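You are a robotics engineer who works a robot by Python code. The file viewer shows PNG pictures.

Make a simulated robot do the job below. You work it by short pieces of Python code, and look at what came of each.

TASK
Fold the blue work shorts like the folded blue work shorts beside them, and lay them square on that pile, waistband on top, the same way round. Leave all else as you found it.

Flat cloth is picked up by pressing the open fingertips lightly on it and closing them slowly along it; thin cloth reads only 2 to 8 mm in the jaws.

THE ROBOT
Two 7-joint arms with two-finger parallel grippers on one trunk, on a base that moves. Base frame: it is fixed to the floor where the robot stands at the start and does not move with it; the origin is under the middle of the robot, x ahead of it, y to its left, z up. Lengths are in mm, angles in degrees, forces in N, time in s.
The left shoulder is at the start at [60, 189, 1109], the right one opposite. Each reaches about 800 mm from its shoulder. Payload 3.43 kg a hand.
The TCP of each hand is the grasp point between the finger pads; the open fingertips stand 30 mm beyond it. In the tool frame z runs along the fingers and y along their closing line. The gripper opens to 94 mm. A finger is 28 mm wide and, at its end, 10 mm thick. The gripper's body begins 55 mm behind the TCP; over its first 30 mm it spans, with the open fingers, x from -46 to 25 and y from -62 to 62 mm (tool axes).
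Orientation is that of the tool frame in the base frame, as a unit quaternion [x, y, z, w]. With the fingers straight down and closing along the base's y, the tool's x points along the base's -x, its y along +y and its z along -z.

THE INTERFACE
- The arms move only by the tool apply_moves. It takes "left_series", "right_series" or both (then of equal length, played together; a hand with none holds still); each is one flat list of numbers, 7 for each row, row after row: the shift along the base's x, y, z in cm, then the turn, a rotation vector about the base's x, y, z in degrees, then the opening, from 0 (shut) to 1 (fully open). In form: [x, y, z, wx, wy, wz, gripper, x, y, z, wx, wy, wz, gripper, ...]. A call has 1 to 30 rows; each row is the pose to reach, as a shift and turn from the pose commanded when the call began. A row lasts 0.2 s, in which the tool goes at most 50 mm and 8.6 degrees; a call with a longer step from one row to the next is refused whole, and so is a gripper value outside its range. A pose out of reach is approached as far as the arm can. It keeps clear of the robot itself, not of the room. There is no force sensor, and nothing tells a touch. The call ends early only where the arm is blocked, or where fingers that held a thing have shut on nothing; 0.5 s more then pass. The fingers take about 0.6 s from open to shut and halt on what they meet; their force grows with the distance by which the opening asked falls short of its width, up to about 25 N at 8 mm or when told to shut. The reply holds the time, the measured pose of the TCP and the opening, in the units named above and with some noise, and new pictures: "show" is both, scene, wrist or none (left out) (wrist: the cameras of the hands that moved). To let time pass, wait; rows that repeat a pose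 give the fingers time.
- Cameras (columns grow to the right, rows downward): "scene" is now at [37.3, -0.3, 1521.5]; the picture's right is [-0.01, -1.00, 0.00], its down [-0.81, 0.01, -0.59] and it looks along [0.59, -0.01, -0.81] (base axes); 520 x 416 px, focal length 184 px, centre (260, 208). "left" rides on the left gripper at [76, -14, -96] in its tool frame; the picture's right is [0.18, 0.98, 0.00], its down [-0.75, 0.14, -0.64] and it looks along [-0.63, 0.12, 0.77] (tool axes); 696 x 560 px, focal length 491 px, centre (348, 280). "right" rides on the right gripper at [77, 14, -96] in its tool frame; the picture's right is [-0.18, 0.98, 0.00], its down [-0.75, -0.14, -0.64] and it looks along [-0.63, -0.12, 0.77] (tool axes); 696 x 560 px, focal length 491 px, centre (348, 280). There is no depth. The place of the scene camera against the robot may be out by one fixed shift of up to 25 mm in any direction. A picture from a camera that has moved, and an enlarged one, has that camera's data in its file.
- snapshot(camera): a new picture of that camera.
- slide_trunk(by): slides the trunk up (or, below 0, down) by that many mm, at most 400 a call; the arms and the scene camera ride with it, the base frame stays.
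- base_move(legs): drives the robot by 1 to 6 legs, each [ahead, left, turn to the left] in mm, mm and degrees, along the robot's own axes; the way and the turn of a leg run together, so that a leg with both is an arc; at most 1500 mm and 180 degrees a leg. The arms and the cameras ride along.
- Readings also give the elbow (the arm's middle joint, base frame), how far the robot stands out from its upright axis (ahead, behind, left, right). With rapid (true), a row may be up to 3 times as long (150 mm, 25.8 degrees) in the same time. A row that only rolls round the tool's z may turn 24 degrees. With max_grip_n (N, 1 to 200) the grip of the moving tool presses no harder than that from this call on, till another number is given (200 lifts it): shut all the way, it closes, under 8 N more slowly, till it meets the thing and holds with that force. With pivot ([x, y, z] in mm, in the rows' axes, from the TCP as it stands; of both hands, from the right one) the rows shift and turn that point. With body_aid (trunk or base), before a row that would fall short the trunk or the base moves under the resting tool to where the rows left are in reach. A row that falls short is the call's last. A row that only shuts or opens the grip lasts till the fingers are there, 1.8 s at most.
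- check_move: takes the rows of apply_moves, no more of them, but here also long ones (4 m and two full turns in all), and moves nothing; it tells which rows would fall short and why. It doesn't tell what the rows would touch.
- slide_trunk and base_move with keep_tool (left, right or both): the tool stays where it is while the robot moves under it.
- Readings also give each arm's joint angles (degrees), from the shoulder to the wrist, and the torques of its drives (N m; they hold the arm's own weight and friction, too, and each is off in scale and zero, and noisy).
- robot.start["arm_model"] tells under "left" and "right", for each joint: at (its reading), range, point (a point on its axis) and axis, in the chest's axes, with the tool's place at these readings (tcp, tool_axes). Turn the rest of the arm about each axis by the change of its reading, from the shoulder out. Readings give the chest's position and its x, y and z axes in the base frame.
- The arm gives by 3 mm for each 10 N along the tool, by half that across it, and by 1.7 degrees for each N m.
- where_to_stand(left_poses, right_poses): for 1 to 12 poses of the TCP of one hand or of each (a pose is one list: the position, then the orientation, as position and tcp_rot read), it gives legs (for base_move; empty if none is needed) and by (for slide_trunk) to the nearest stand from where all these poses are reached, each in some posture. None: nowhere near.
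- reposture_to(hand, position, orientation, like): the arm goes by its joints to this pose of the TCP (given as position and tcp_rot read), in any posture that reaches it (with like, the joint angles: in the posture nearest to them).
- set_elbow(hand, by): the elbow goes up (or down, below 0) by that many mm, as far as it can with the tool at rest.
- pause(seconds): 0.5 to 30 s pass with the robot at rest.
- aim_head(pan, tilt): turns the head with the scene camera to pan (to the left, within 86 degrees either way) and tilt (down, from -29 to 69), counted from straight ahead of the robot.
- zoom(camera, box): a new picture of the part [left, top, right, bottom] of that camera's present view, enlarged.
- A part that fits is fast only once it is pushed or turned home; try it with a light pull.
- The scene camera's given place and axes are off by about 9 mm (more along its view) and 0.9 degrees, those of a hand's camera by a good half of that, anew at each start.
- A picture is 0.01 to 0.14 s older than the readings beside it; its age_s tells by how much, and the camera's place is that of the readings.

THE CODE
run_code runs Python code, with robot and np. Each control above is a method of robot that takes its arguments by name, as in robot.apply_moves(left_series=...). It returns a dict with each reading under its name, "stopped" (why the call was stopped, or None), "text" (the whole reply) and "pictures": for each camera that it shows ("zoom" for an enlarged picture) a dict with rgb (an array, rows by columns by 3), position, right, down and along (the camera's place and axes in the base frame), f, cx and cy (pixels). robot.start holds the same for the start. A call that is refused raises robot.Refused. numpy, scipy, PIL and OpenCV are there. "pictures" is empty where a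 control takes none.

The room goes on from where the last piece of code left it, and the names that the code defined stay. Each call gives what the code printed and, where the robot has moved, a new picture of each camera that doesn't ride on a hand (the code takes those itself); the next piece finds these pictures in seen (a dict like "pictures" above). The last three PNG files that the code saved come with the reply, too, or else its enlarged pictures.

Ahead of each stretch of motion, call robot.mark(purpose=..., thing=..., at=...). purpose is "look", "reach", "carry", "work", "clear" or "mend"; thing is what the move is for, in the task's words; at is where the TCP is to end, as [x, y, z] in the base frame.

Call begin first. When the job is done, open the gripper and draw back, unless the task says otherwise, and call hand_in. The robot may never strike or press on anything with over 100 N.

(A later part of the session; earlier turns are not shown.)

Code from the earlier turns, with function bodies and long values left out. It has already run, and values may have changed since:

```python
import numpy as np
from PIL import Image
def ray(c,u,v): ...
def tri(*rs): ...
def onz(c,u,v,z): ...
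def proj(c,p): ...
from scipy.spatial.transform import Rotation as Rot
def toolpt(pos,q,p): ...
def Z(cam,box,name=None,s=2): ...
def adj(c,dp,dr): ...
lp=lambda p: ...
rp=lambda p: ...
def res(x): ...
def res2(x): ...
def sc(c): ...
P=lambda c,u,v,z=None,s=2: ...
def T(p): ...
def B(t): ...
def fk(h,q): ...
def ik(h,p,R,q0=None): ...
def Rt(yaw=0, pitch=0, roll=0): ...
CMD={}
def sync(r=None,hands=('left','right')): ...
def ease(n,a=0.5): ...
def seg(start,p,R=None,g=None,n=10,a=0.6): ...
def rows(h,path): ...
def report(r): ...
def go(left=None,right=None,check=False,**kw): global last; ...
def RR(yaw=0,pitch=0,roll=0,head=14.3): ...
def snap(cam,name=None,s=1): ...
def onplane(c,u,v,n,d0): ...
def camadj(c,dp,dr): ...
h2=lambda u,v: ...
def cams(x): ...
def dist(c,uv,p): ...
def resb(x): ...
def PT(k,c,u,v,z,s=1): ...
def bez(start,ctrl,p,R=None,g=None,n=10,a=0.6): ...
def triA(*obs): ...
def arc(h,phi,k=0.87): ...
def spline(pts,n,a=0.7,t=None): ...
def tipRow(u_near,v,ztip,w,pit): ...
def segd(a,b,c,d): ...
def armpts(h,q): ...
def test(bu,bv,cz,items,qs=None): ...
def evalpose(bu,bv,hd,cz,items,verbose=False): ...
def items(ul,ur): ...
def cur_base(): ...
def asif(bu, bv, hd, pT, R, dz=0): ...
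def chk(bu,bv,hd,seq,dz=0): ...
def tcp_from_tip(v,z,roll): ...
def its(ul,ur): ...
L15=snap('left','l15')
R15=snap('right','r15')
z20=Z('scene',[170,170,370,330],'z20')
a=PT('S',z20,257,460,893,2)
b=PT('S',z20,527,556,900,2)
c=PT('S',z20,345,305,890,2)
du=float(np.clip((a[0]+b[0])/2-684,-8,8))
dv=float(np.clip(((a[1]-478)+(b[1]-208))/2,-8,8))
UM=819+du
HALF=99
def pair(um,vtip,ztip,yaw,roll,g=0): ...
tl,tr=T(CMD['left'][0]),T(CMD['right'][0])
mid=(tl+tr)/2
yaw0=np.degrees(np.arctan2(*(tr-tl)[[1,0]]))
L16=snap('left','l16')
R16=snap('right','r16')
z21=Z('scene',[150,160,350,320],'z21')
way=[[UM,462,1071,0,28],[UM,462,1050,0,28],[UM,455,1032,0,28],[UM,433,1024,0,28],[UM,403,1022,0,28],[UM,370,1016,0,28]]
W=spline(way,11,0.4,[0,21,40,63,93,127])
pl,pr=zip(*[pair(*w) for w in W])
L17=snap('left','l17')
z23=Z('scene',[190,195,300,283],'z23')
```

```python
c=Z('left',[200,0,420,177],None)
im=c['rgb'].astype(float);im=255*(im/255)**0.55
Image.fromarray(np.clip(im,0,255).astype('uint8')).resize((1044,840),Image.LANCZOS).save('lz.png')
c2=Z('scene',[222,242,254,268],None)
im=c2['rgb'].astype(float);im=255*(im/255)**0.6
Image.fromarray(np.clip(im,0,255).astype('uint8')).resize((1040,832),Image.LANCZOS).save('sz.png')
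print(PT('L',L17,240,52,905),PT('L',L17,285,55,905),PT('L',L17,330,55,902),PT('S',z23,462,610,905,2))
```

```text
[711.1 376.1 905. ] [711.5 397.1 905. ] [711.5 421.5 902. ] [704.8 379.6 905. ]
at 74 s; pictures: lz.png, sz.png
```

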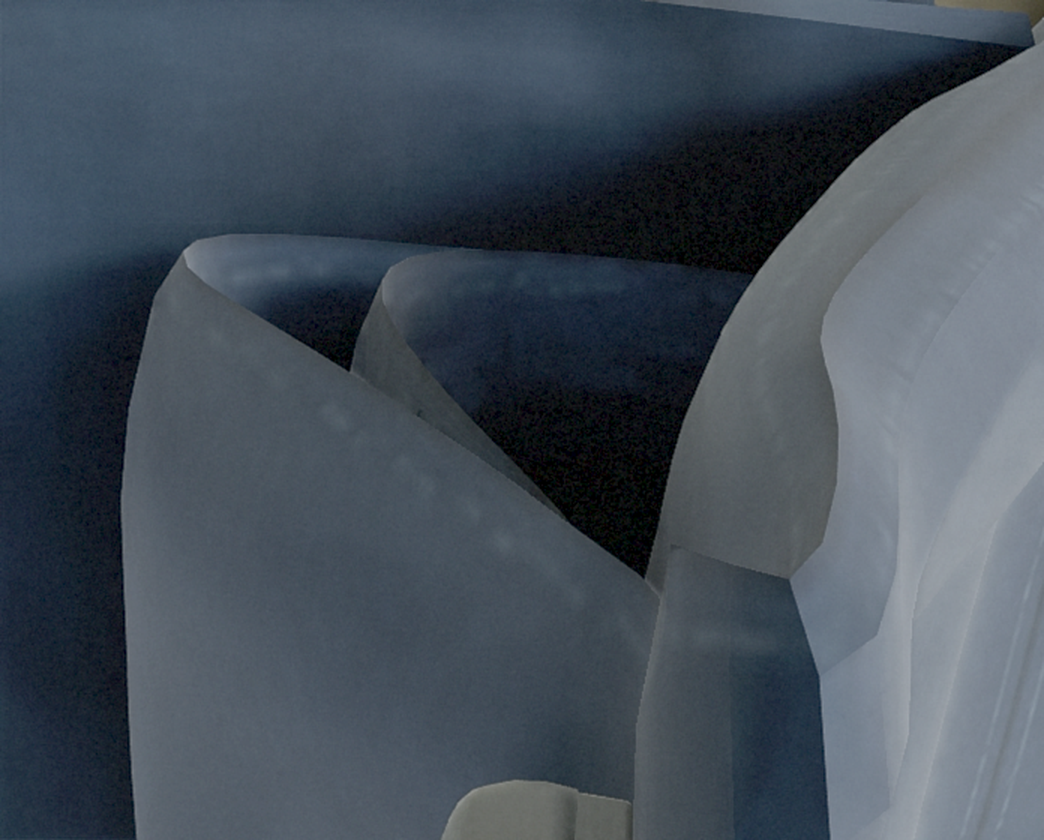

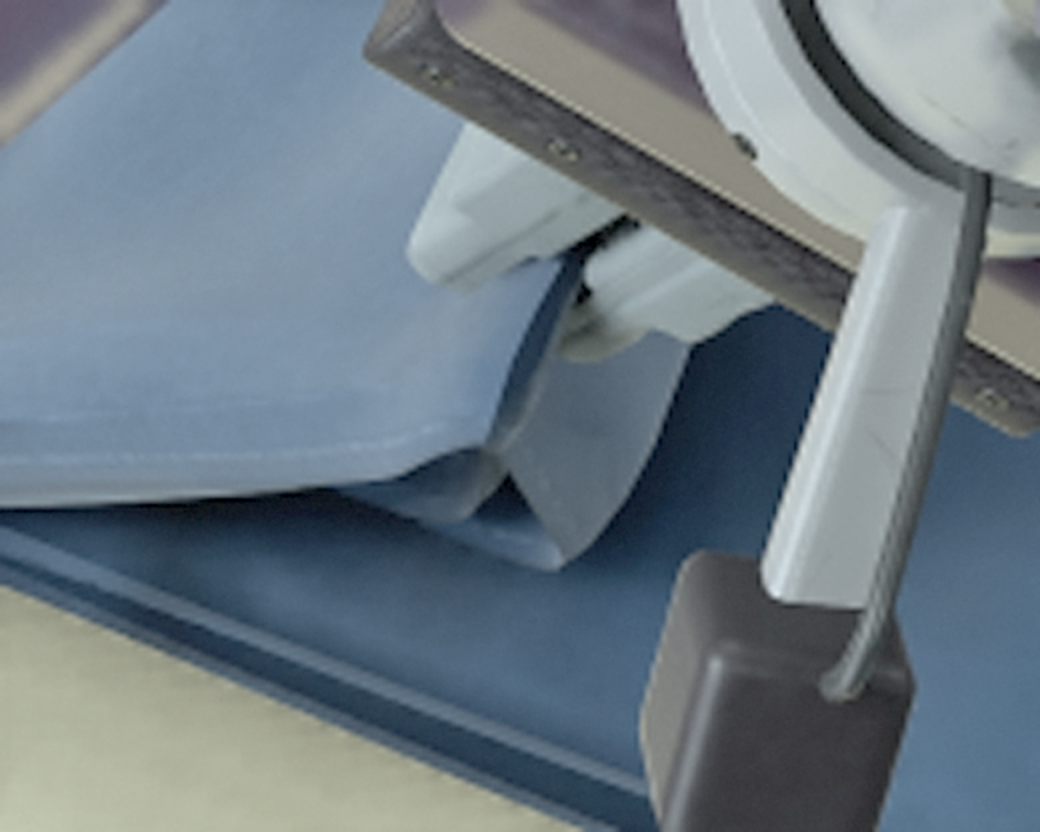

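```python
way=[[UM,370,1016,0,28],[UM,328,990,0,29],[UM,287,956,0,31],[UM,262,931,0,33],[UM,249,918,0,34]]
W=spline(way,12,0.6,[0,49,102,137,156])
pl,pr=zip(*[pair(*w) for w in W])
go(list(pl),list(pr),check=True)
robot.mark(purpose="carry",thing="blue work shorts, lay down on the pile",at=list(pr[-1][0]))
r=go(list(pl),list(pr))
L18=snap('left','l18');R18=snap('right','r18')
z24=Z('scene',[190,195,300,283],'z24')
```

```text
every row is in reach
left T [718.3 232.9 945.4] cmd-meas [ 0.1 -0.7 -0. ] open 8.6 q [-56.2, 61.5, 50.3, 50.8, -39.9, 45.8, 70.5] tq [0.77, -15.78, -6.6, -0.05, -0.13, 0.77, -0.03]
right T [916.3 232.7 939.9] cmd-meas [ 0.1 -0.5  0.5] open 10.8 q [2.3, 66.1, 43.3, 52.4, 80.8, 32.0, -56.9] tq [0.19, -16.24, -6.46, -2.7, 0.27, 0.45, -0.02]
t 78.0 stopped None
at 78 s; pictures: scene, l18.png, r18.png, z24.png
```

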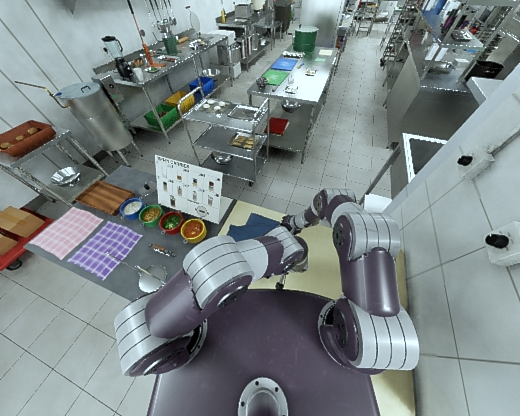

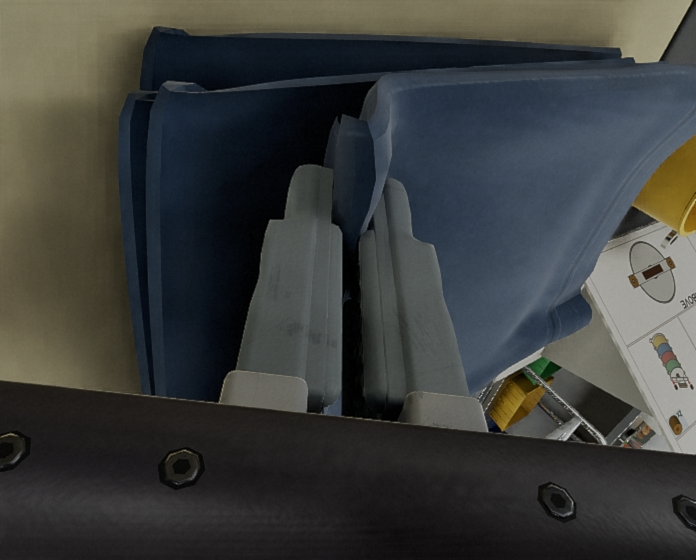

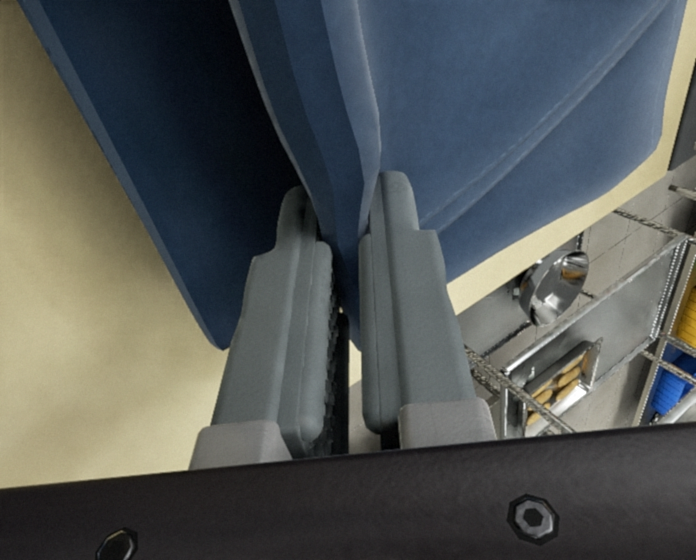

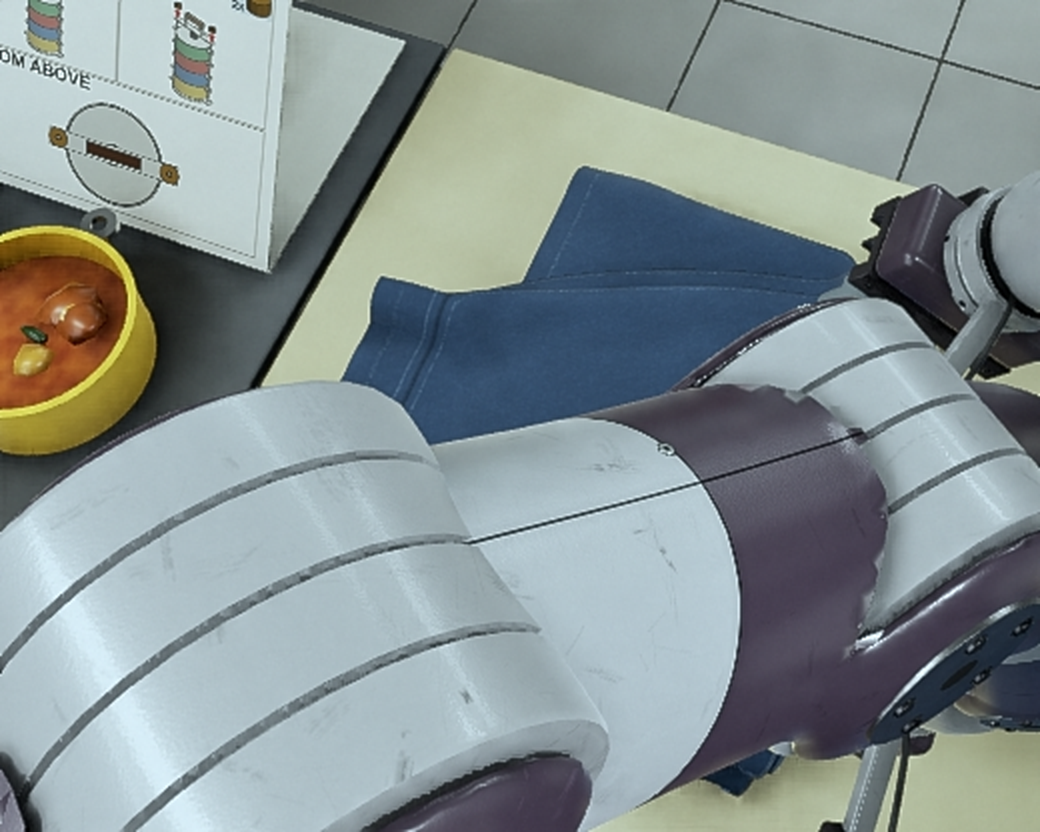

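```python
print('hem far',triA(('S',z24,h2(583,167)),('R',R18,(662,146))),PT('S',z24,583,167,908,2))
print('waist far',triA(('S',z24,h2(380,278)),('L',L18,(590,320))),PT('S',z24,380,278,915,2))
for z in(893,899):print(z,'pile right edge L',PT('L',L18,160,88,z),PT('L',L18,165,300,z),PT('L',L18,122,110,z-10),'near edge',PT('L',L18,210,90,z),PT('L',L18,360,78,z),'R',PT('R',R18,222,347,z),PT('R',R18,30,0,z))
for z in(910,920,930):print(z,'my near edge',PT('L',L18,385,74,z),PT('L',L18,500,67,z),PT('L',L18,660,63,z))
c=Z('left',[330,0,696,295],None)
im=c['rgb'].astype(float);im=255*(im/255)**0.7
Image.fromarray(np.clip(im,0,255).astype('uint8')).resize((1044,840),Image.LANCZOS).save('lz.png')
```

```text
hem far (array([971.7, 423.8, 913.9]), array([2.4, 2.4])) [978.  425.3 908. ]
waist far (array([857.9, 497.3, 925.6]), array([1.2, 1.2])) [861.9 502.  915. ]
893 pile right edge L [692.  207.3 893. ] [762.3 205.  893. ] [701.4 200.3 883. ] near edge [692.9 220.  893. ] [691. 268. 893.] R [957.2 199.  893. ] [847.  197.3 893. ]
899 pile right edge L [689.6 205.5 899. ] [756.5 203.3 899. ] [698.7 198.9 889. ] near edge [690.5 217.6 899. ] [688.6 263.2 899. ] R [951.9 198.6 899. ] [846.6 197.  899. ]
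910 my near edge [683.5 262.7 910. ] [682.2 310.2 910. ] [681.7 417.2 910. ]
920 my near edge [679.7 253.9 920. ] [678.5 296.9 920. ] [678.  393.8 920. ]
930 my near edge [675.8 245.1 930. ] [674.8 283.6 930. ] [674.4 370.3 930. ]
at 78 s; pictures: lz.png
```

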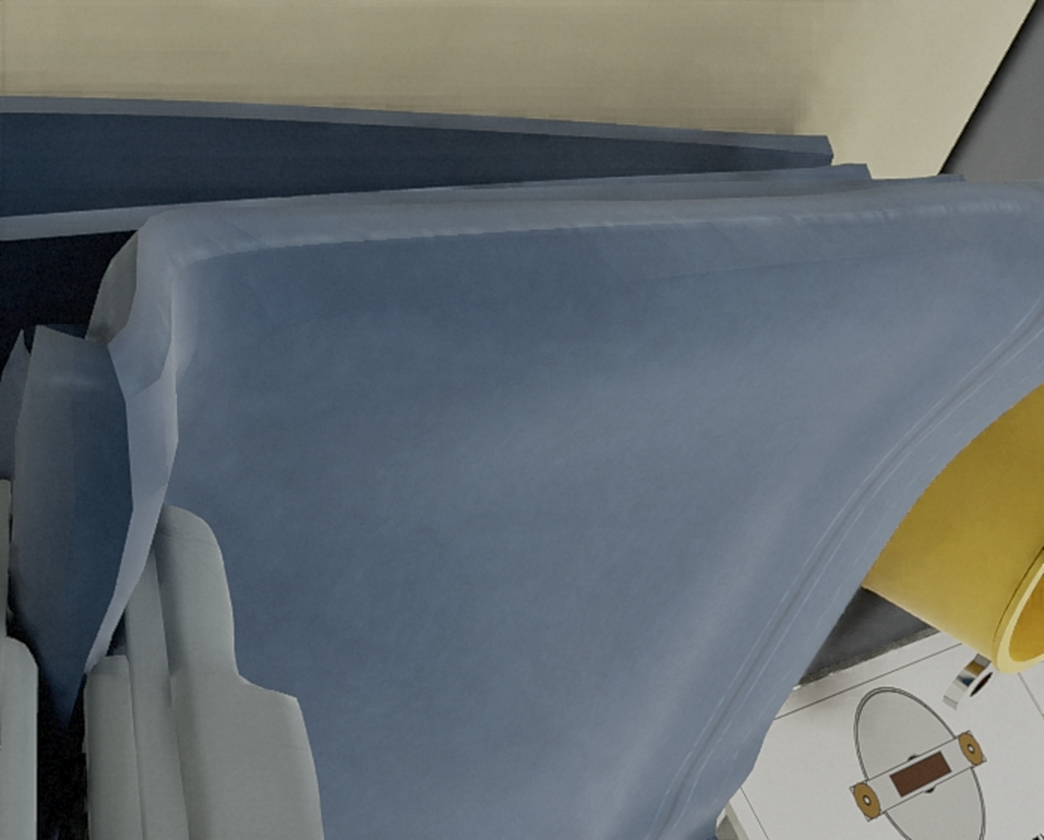

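```python
UM2=UM+7
way=[[UM,249,918,0,34],[UM2,228,917,0,34]]
W=[np.array(way[0])+(np.array(way[1])-np.array(way[0]))*s for s in ease(5,0.7)]
pl,pr=zip(*[pair(*w) for w in W])
go(list(pl),list(pr),check=True)
r=go(list(pl),list(pr))
L19=snap('left','l19');R19=snap('right','r19')
z25=Z('scene',[190,195,300,283],'z25')
```

```text
every row is in reach
left T [725.2 212.3 944. ] cmd-meas [ 0.3 -1.   0.4] open 8.6 q [-58.1, 64.9, 46.6, 48.0, -36.8, 48.7, 68.5] tq [0.37, -16.7, -7.03, -0.56, -0.2, 0.65, 0.07]
right T [923.6 212.4 938.6] cmd-meas [-0.  -1.2  0.8] open 10.8 q [5.6, 66.9, 42.5, 52.4, 77.9, 33.3, -57.0] tq [0.76, -16.13, -6.64, -2.95, 0.29, 0.18, 0.01]
t 79.5 stopped None
at 80 s; pictures: scene, l19.png, r19.png, z25.png
```

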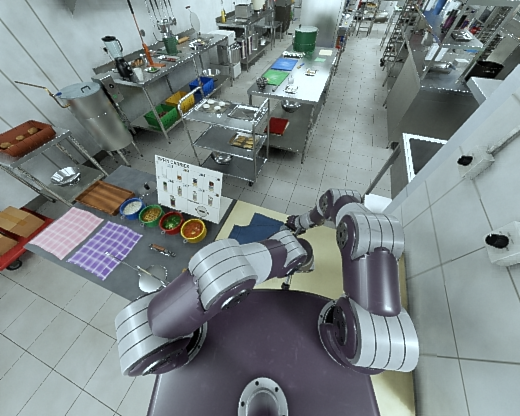

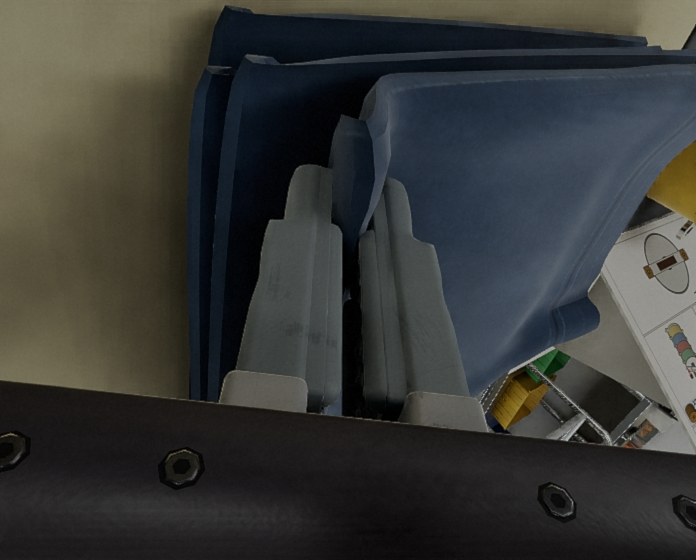

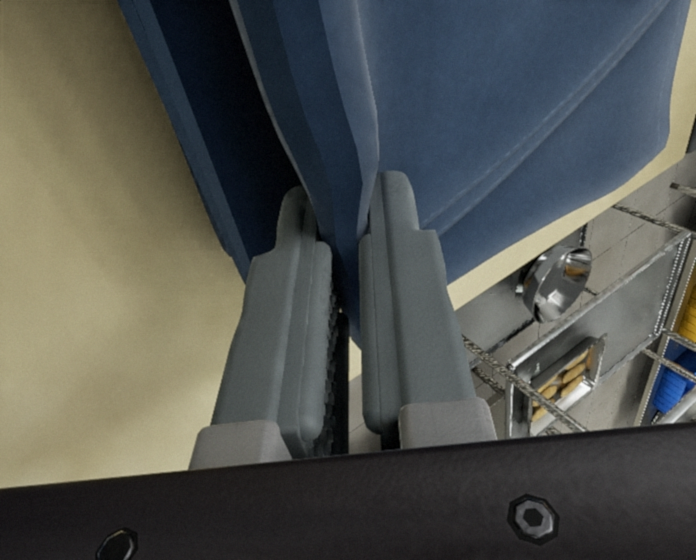

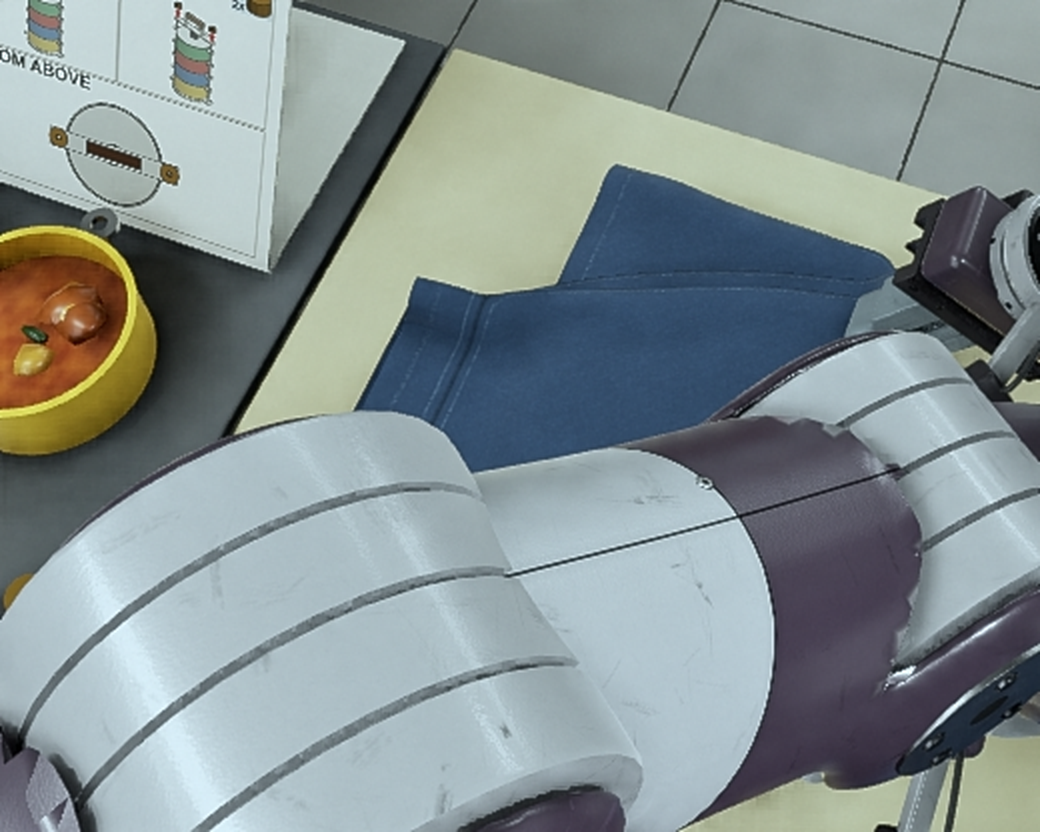

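```python
print('hem far',PT('S',z25,617,166,912,2),'waist far',PT('S',z25,416,278,925,2),'pile corner',PT('L',L19,245,56,899))
W=[[UM2,227,918,0,34,0.25],[UM2,225,920,0,34,0.42],[UM2,220,926,0,33,0.45],[UM2,211,937,0,31,0.45],[UM2,200,952,0,28,0.45],[UM2,190,970,0,24,0.45],[UM2,183,985,0,21,0.45],[UM2,180,992,0,20,0.45]]
pl,pr=zip(*[pair(*w) for w in W])
go(list(pl),list(pr),check=True)
robot.mark(purpose="clear",thing="blue work shorts",at=list(pr[-1][0]))
r=go(list(pl),list(pr))
L20=snap('left','l20');R20=snap('right','r20')
z26=Z('scene',[200,200,310,288],'z26')
```

```text
hem far [983.3 405.7 912. ] waist far [864.2 479.3 925. ] pile corner [688.9 205.3 899. ]
every row is in reach
left T [ 725.5  171.  1022.1] cmd-meas [ 0.  -1.3  0.6] open 42.4 q [-57.7, 43.0, 50.9, 62.6, -26.5, 38.5, 59.7] tq [0.32, -15.24, -8.73, -1.27, -0.12, 0.64, 0.03]
right T [ 923.6  169.8 1017.4] cmd-meas [-0.3 -0.2  0.3] open 42.7 q [5.2, 49.7, 37.0, 74.7, 58.0, 22.6, -38.7] tq [0.23, -14.65, -7.39, -2.35, 0.05, 0.4, 0.0]
t 81.6 stopped None
at 82 s; pictures: scene, l20.png, r20.png, z26.png
```

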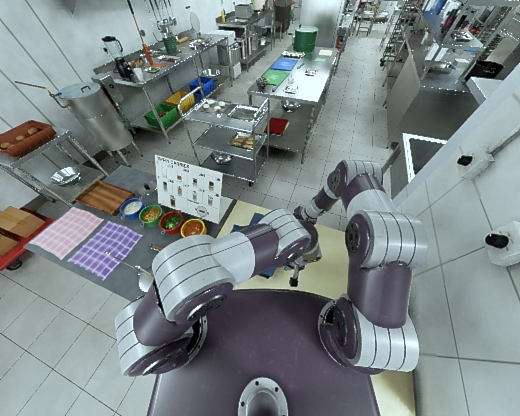

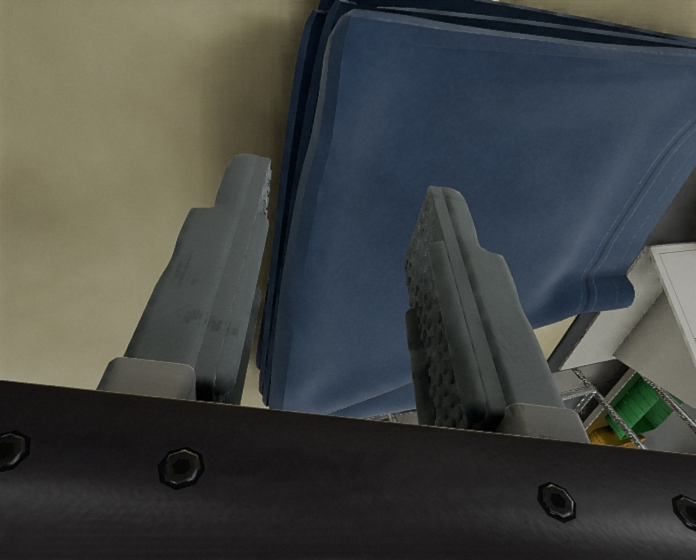

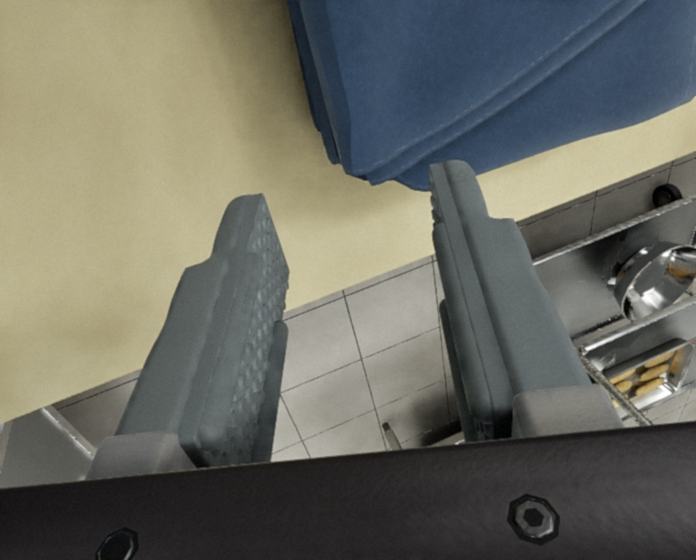

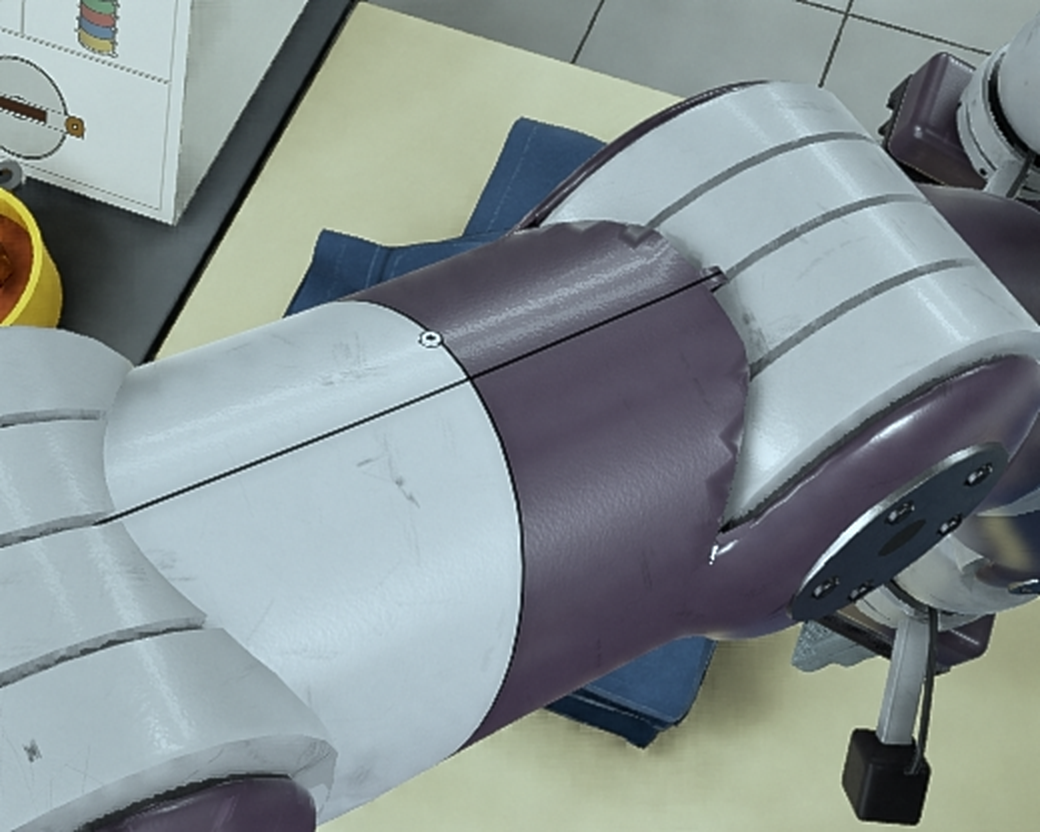

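```python
b,hd=cur_base();Q=Rot.from_euler('z',hd,degrees=True)
Rr=RR(0,head=hd)
tL=b+Q.apply([310,215,1170]);tR=b+Q.apply([350,-215,1170])
pl=bez(CMD['left'],B([690,210,1150]),tL,Rr,1,n=13)
pr=bez(CMD['right'],B([900,120,1130]),tR,Rr,1,n=13)
go(pl,pr,check=True)
robot.mark(purpose="clear",thing="blue work shorts",at=list(tL))
r=go(pl,pr)
L21=snap('left','l21')
z27=Z('scene',[205,205,305,285],'z27')
```

```text
every row is in reach
left T [ 621.5  455.6 1169.3] cmd-meas [-0.2 -1.1  0.7] open 91.5 q [5.8, -2.7, 49.9, 114.3, 0.2, 18.7, -6.5] tq [0.66, -8.85, -7.8, -0.96, -0.08, 0.13, 0.04]
right T [ 813.1   69.5 1169.7] cmd-meas [ 0.5 -1.6  0.3] open 91.8 q [5.4, 16.0, 26.9, 120.5, 0.7, 16.3, -5.9] tq [0.27, -9.72, -6.02, -2.39, -0.04, 0.05, 0.0]
t 85.2 stopped None
at 85 s; pictures: scene, l21.png, z27.png
```

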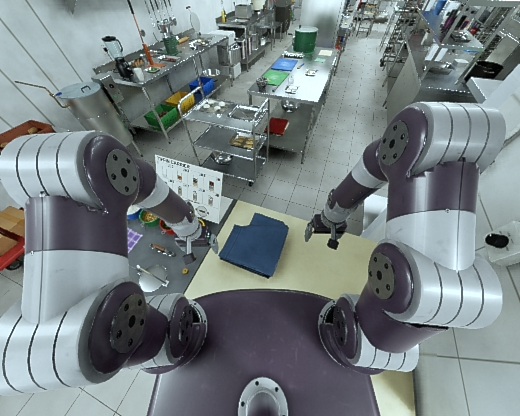

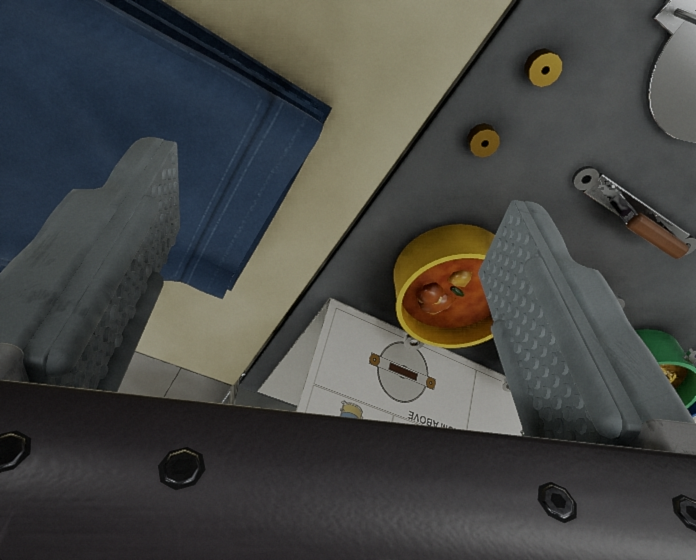

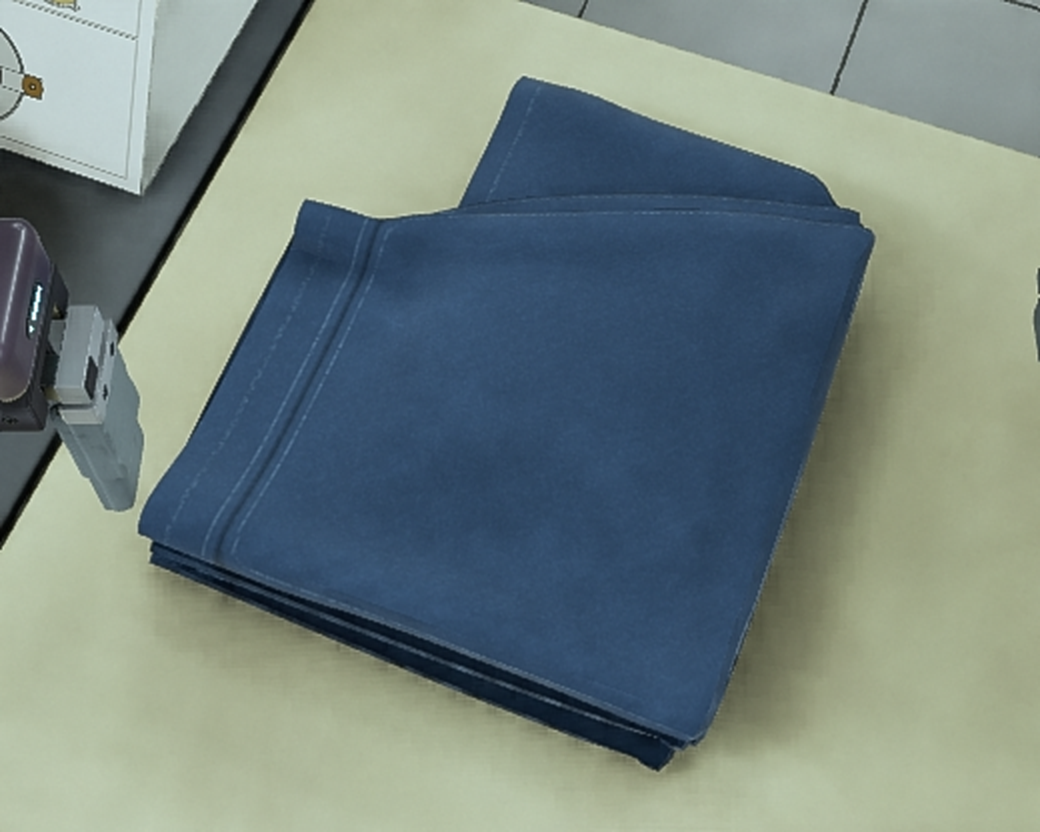

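```python
for n,uv,z in(('waist near',(139,531),912),('waist far',(303,200),922),('hem far',(523,77),911),('fold far',(874,235),915),('fold near',(705,735),915),('pile bottom near right',(660,770),865),('pile top waist near',(153,545),895)):
    print(n,PT('S',z27,*uv,z,2))
c=Z('left',[130,60,430,320],None)
im=255*(c['rgb'].astype(float)/255)**0.7
Image.fromarray(np.clip(im,0,255).astype('uint8')).resize((1044,840),Image.LANCZOS).save('lz.png')
z28=Z('scene',[110,140,370,348],'z28')
```

```text
waist near [681.8 477.9 912. ]
waist far [865.9 480.8 922. ]
hem far [984.1 406.7 911. ]
fold far [954.5 201.2 915. ]
fold near [687.6 201.5 915. ]
pile bottom near right [679.6 217.9 865. ]
pile top waist near [682.8 474.6 895. ]
at 85 s; pictures: lz.png, z28.png
```

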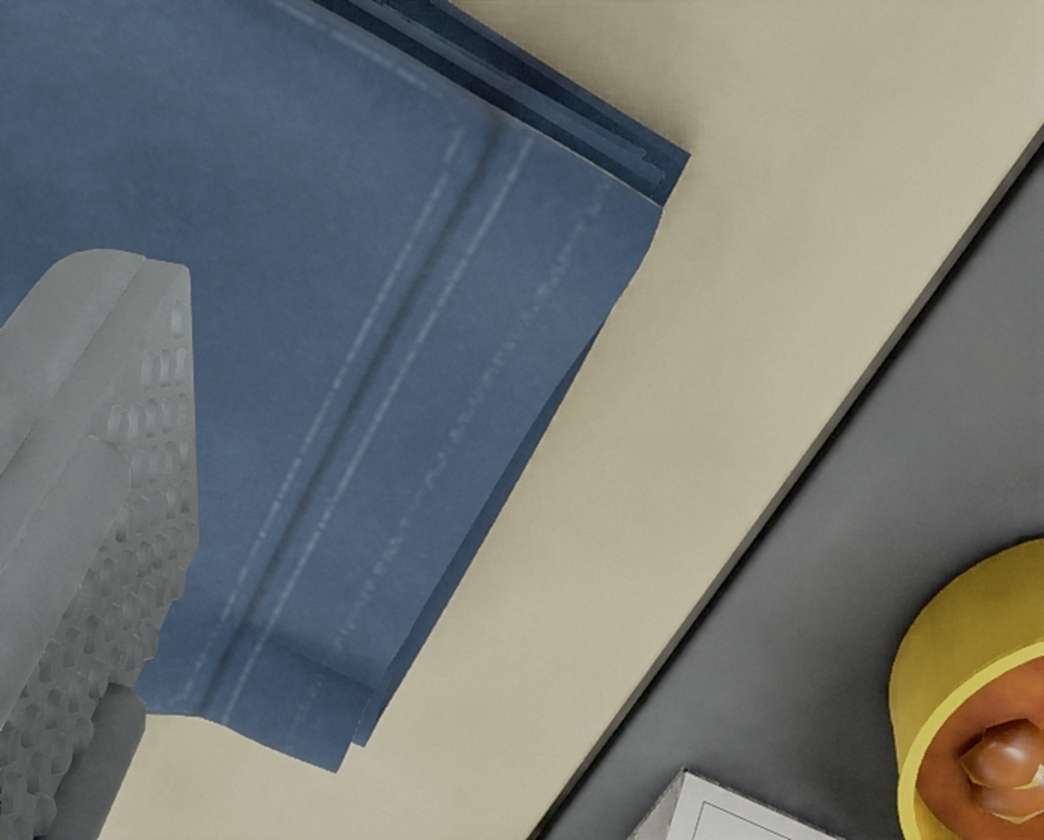

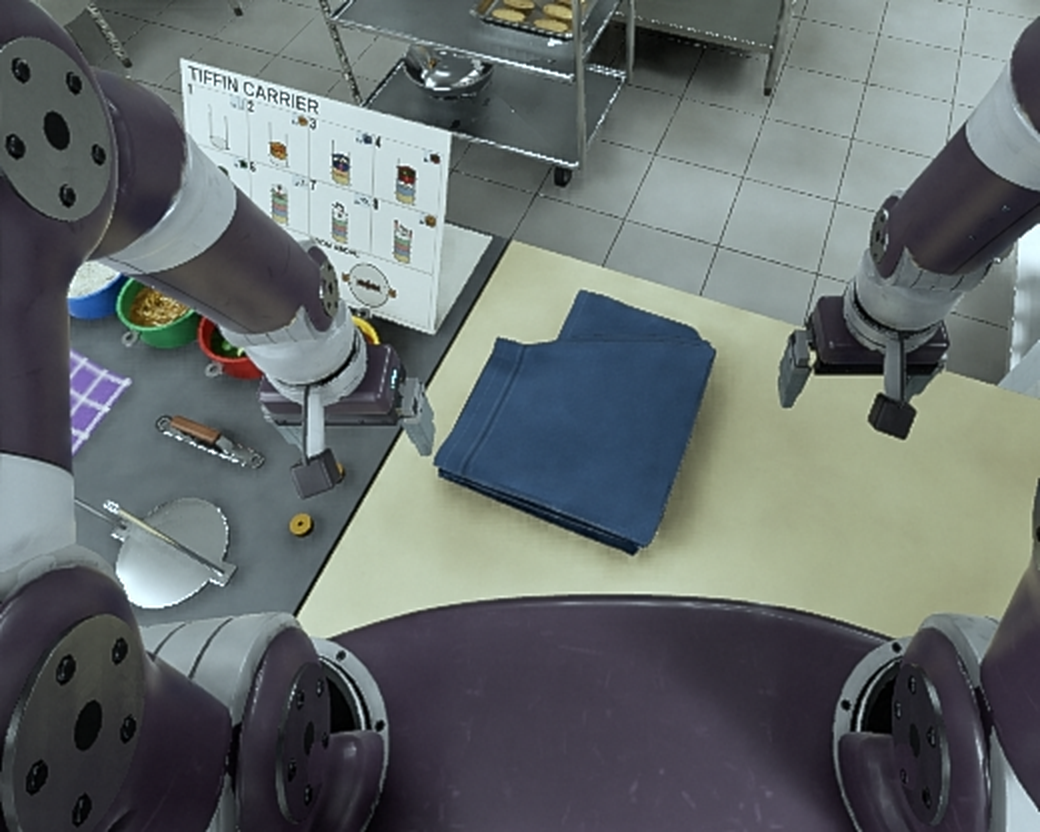

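Request:
hand_in()

```text
Handed in.
```

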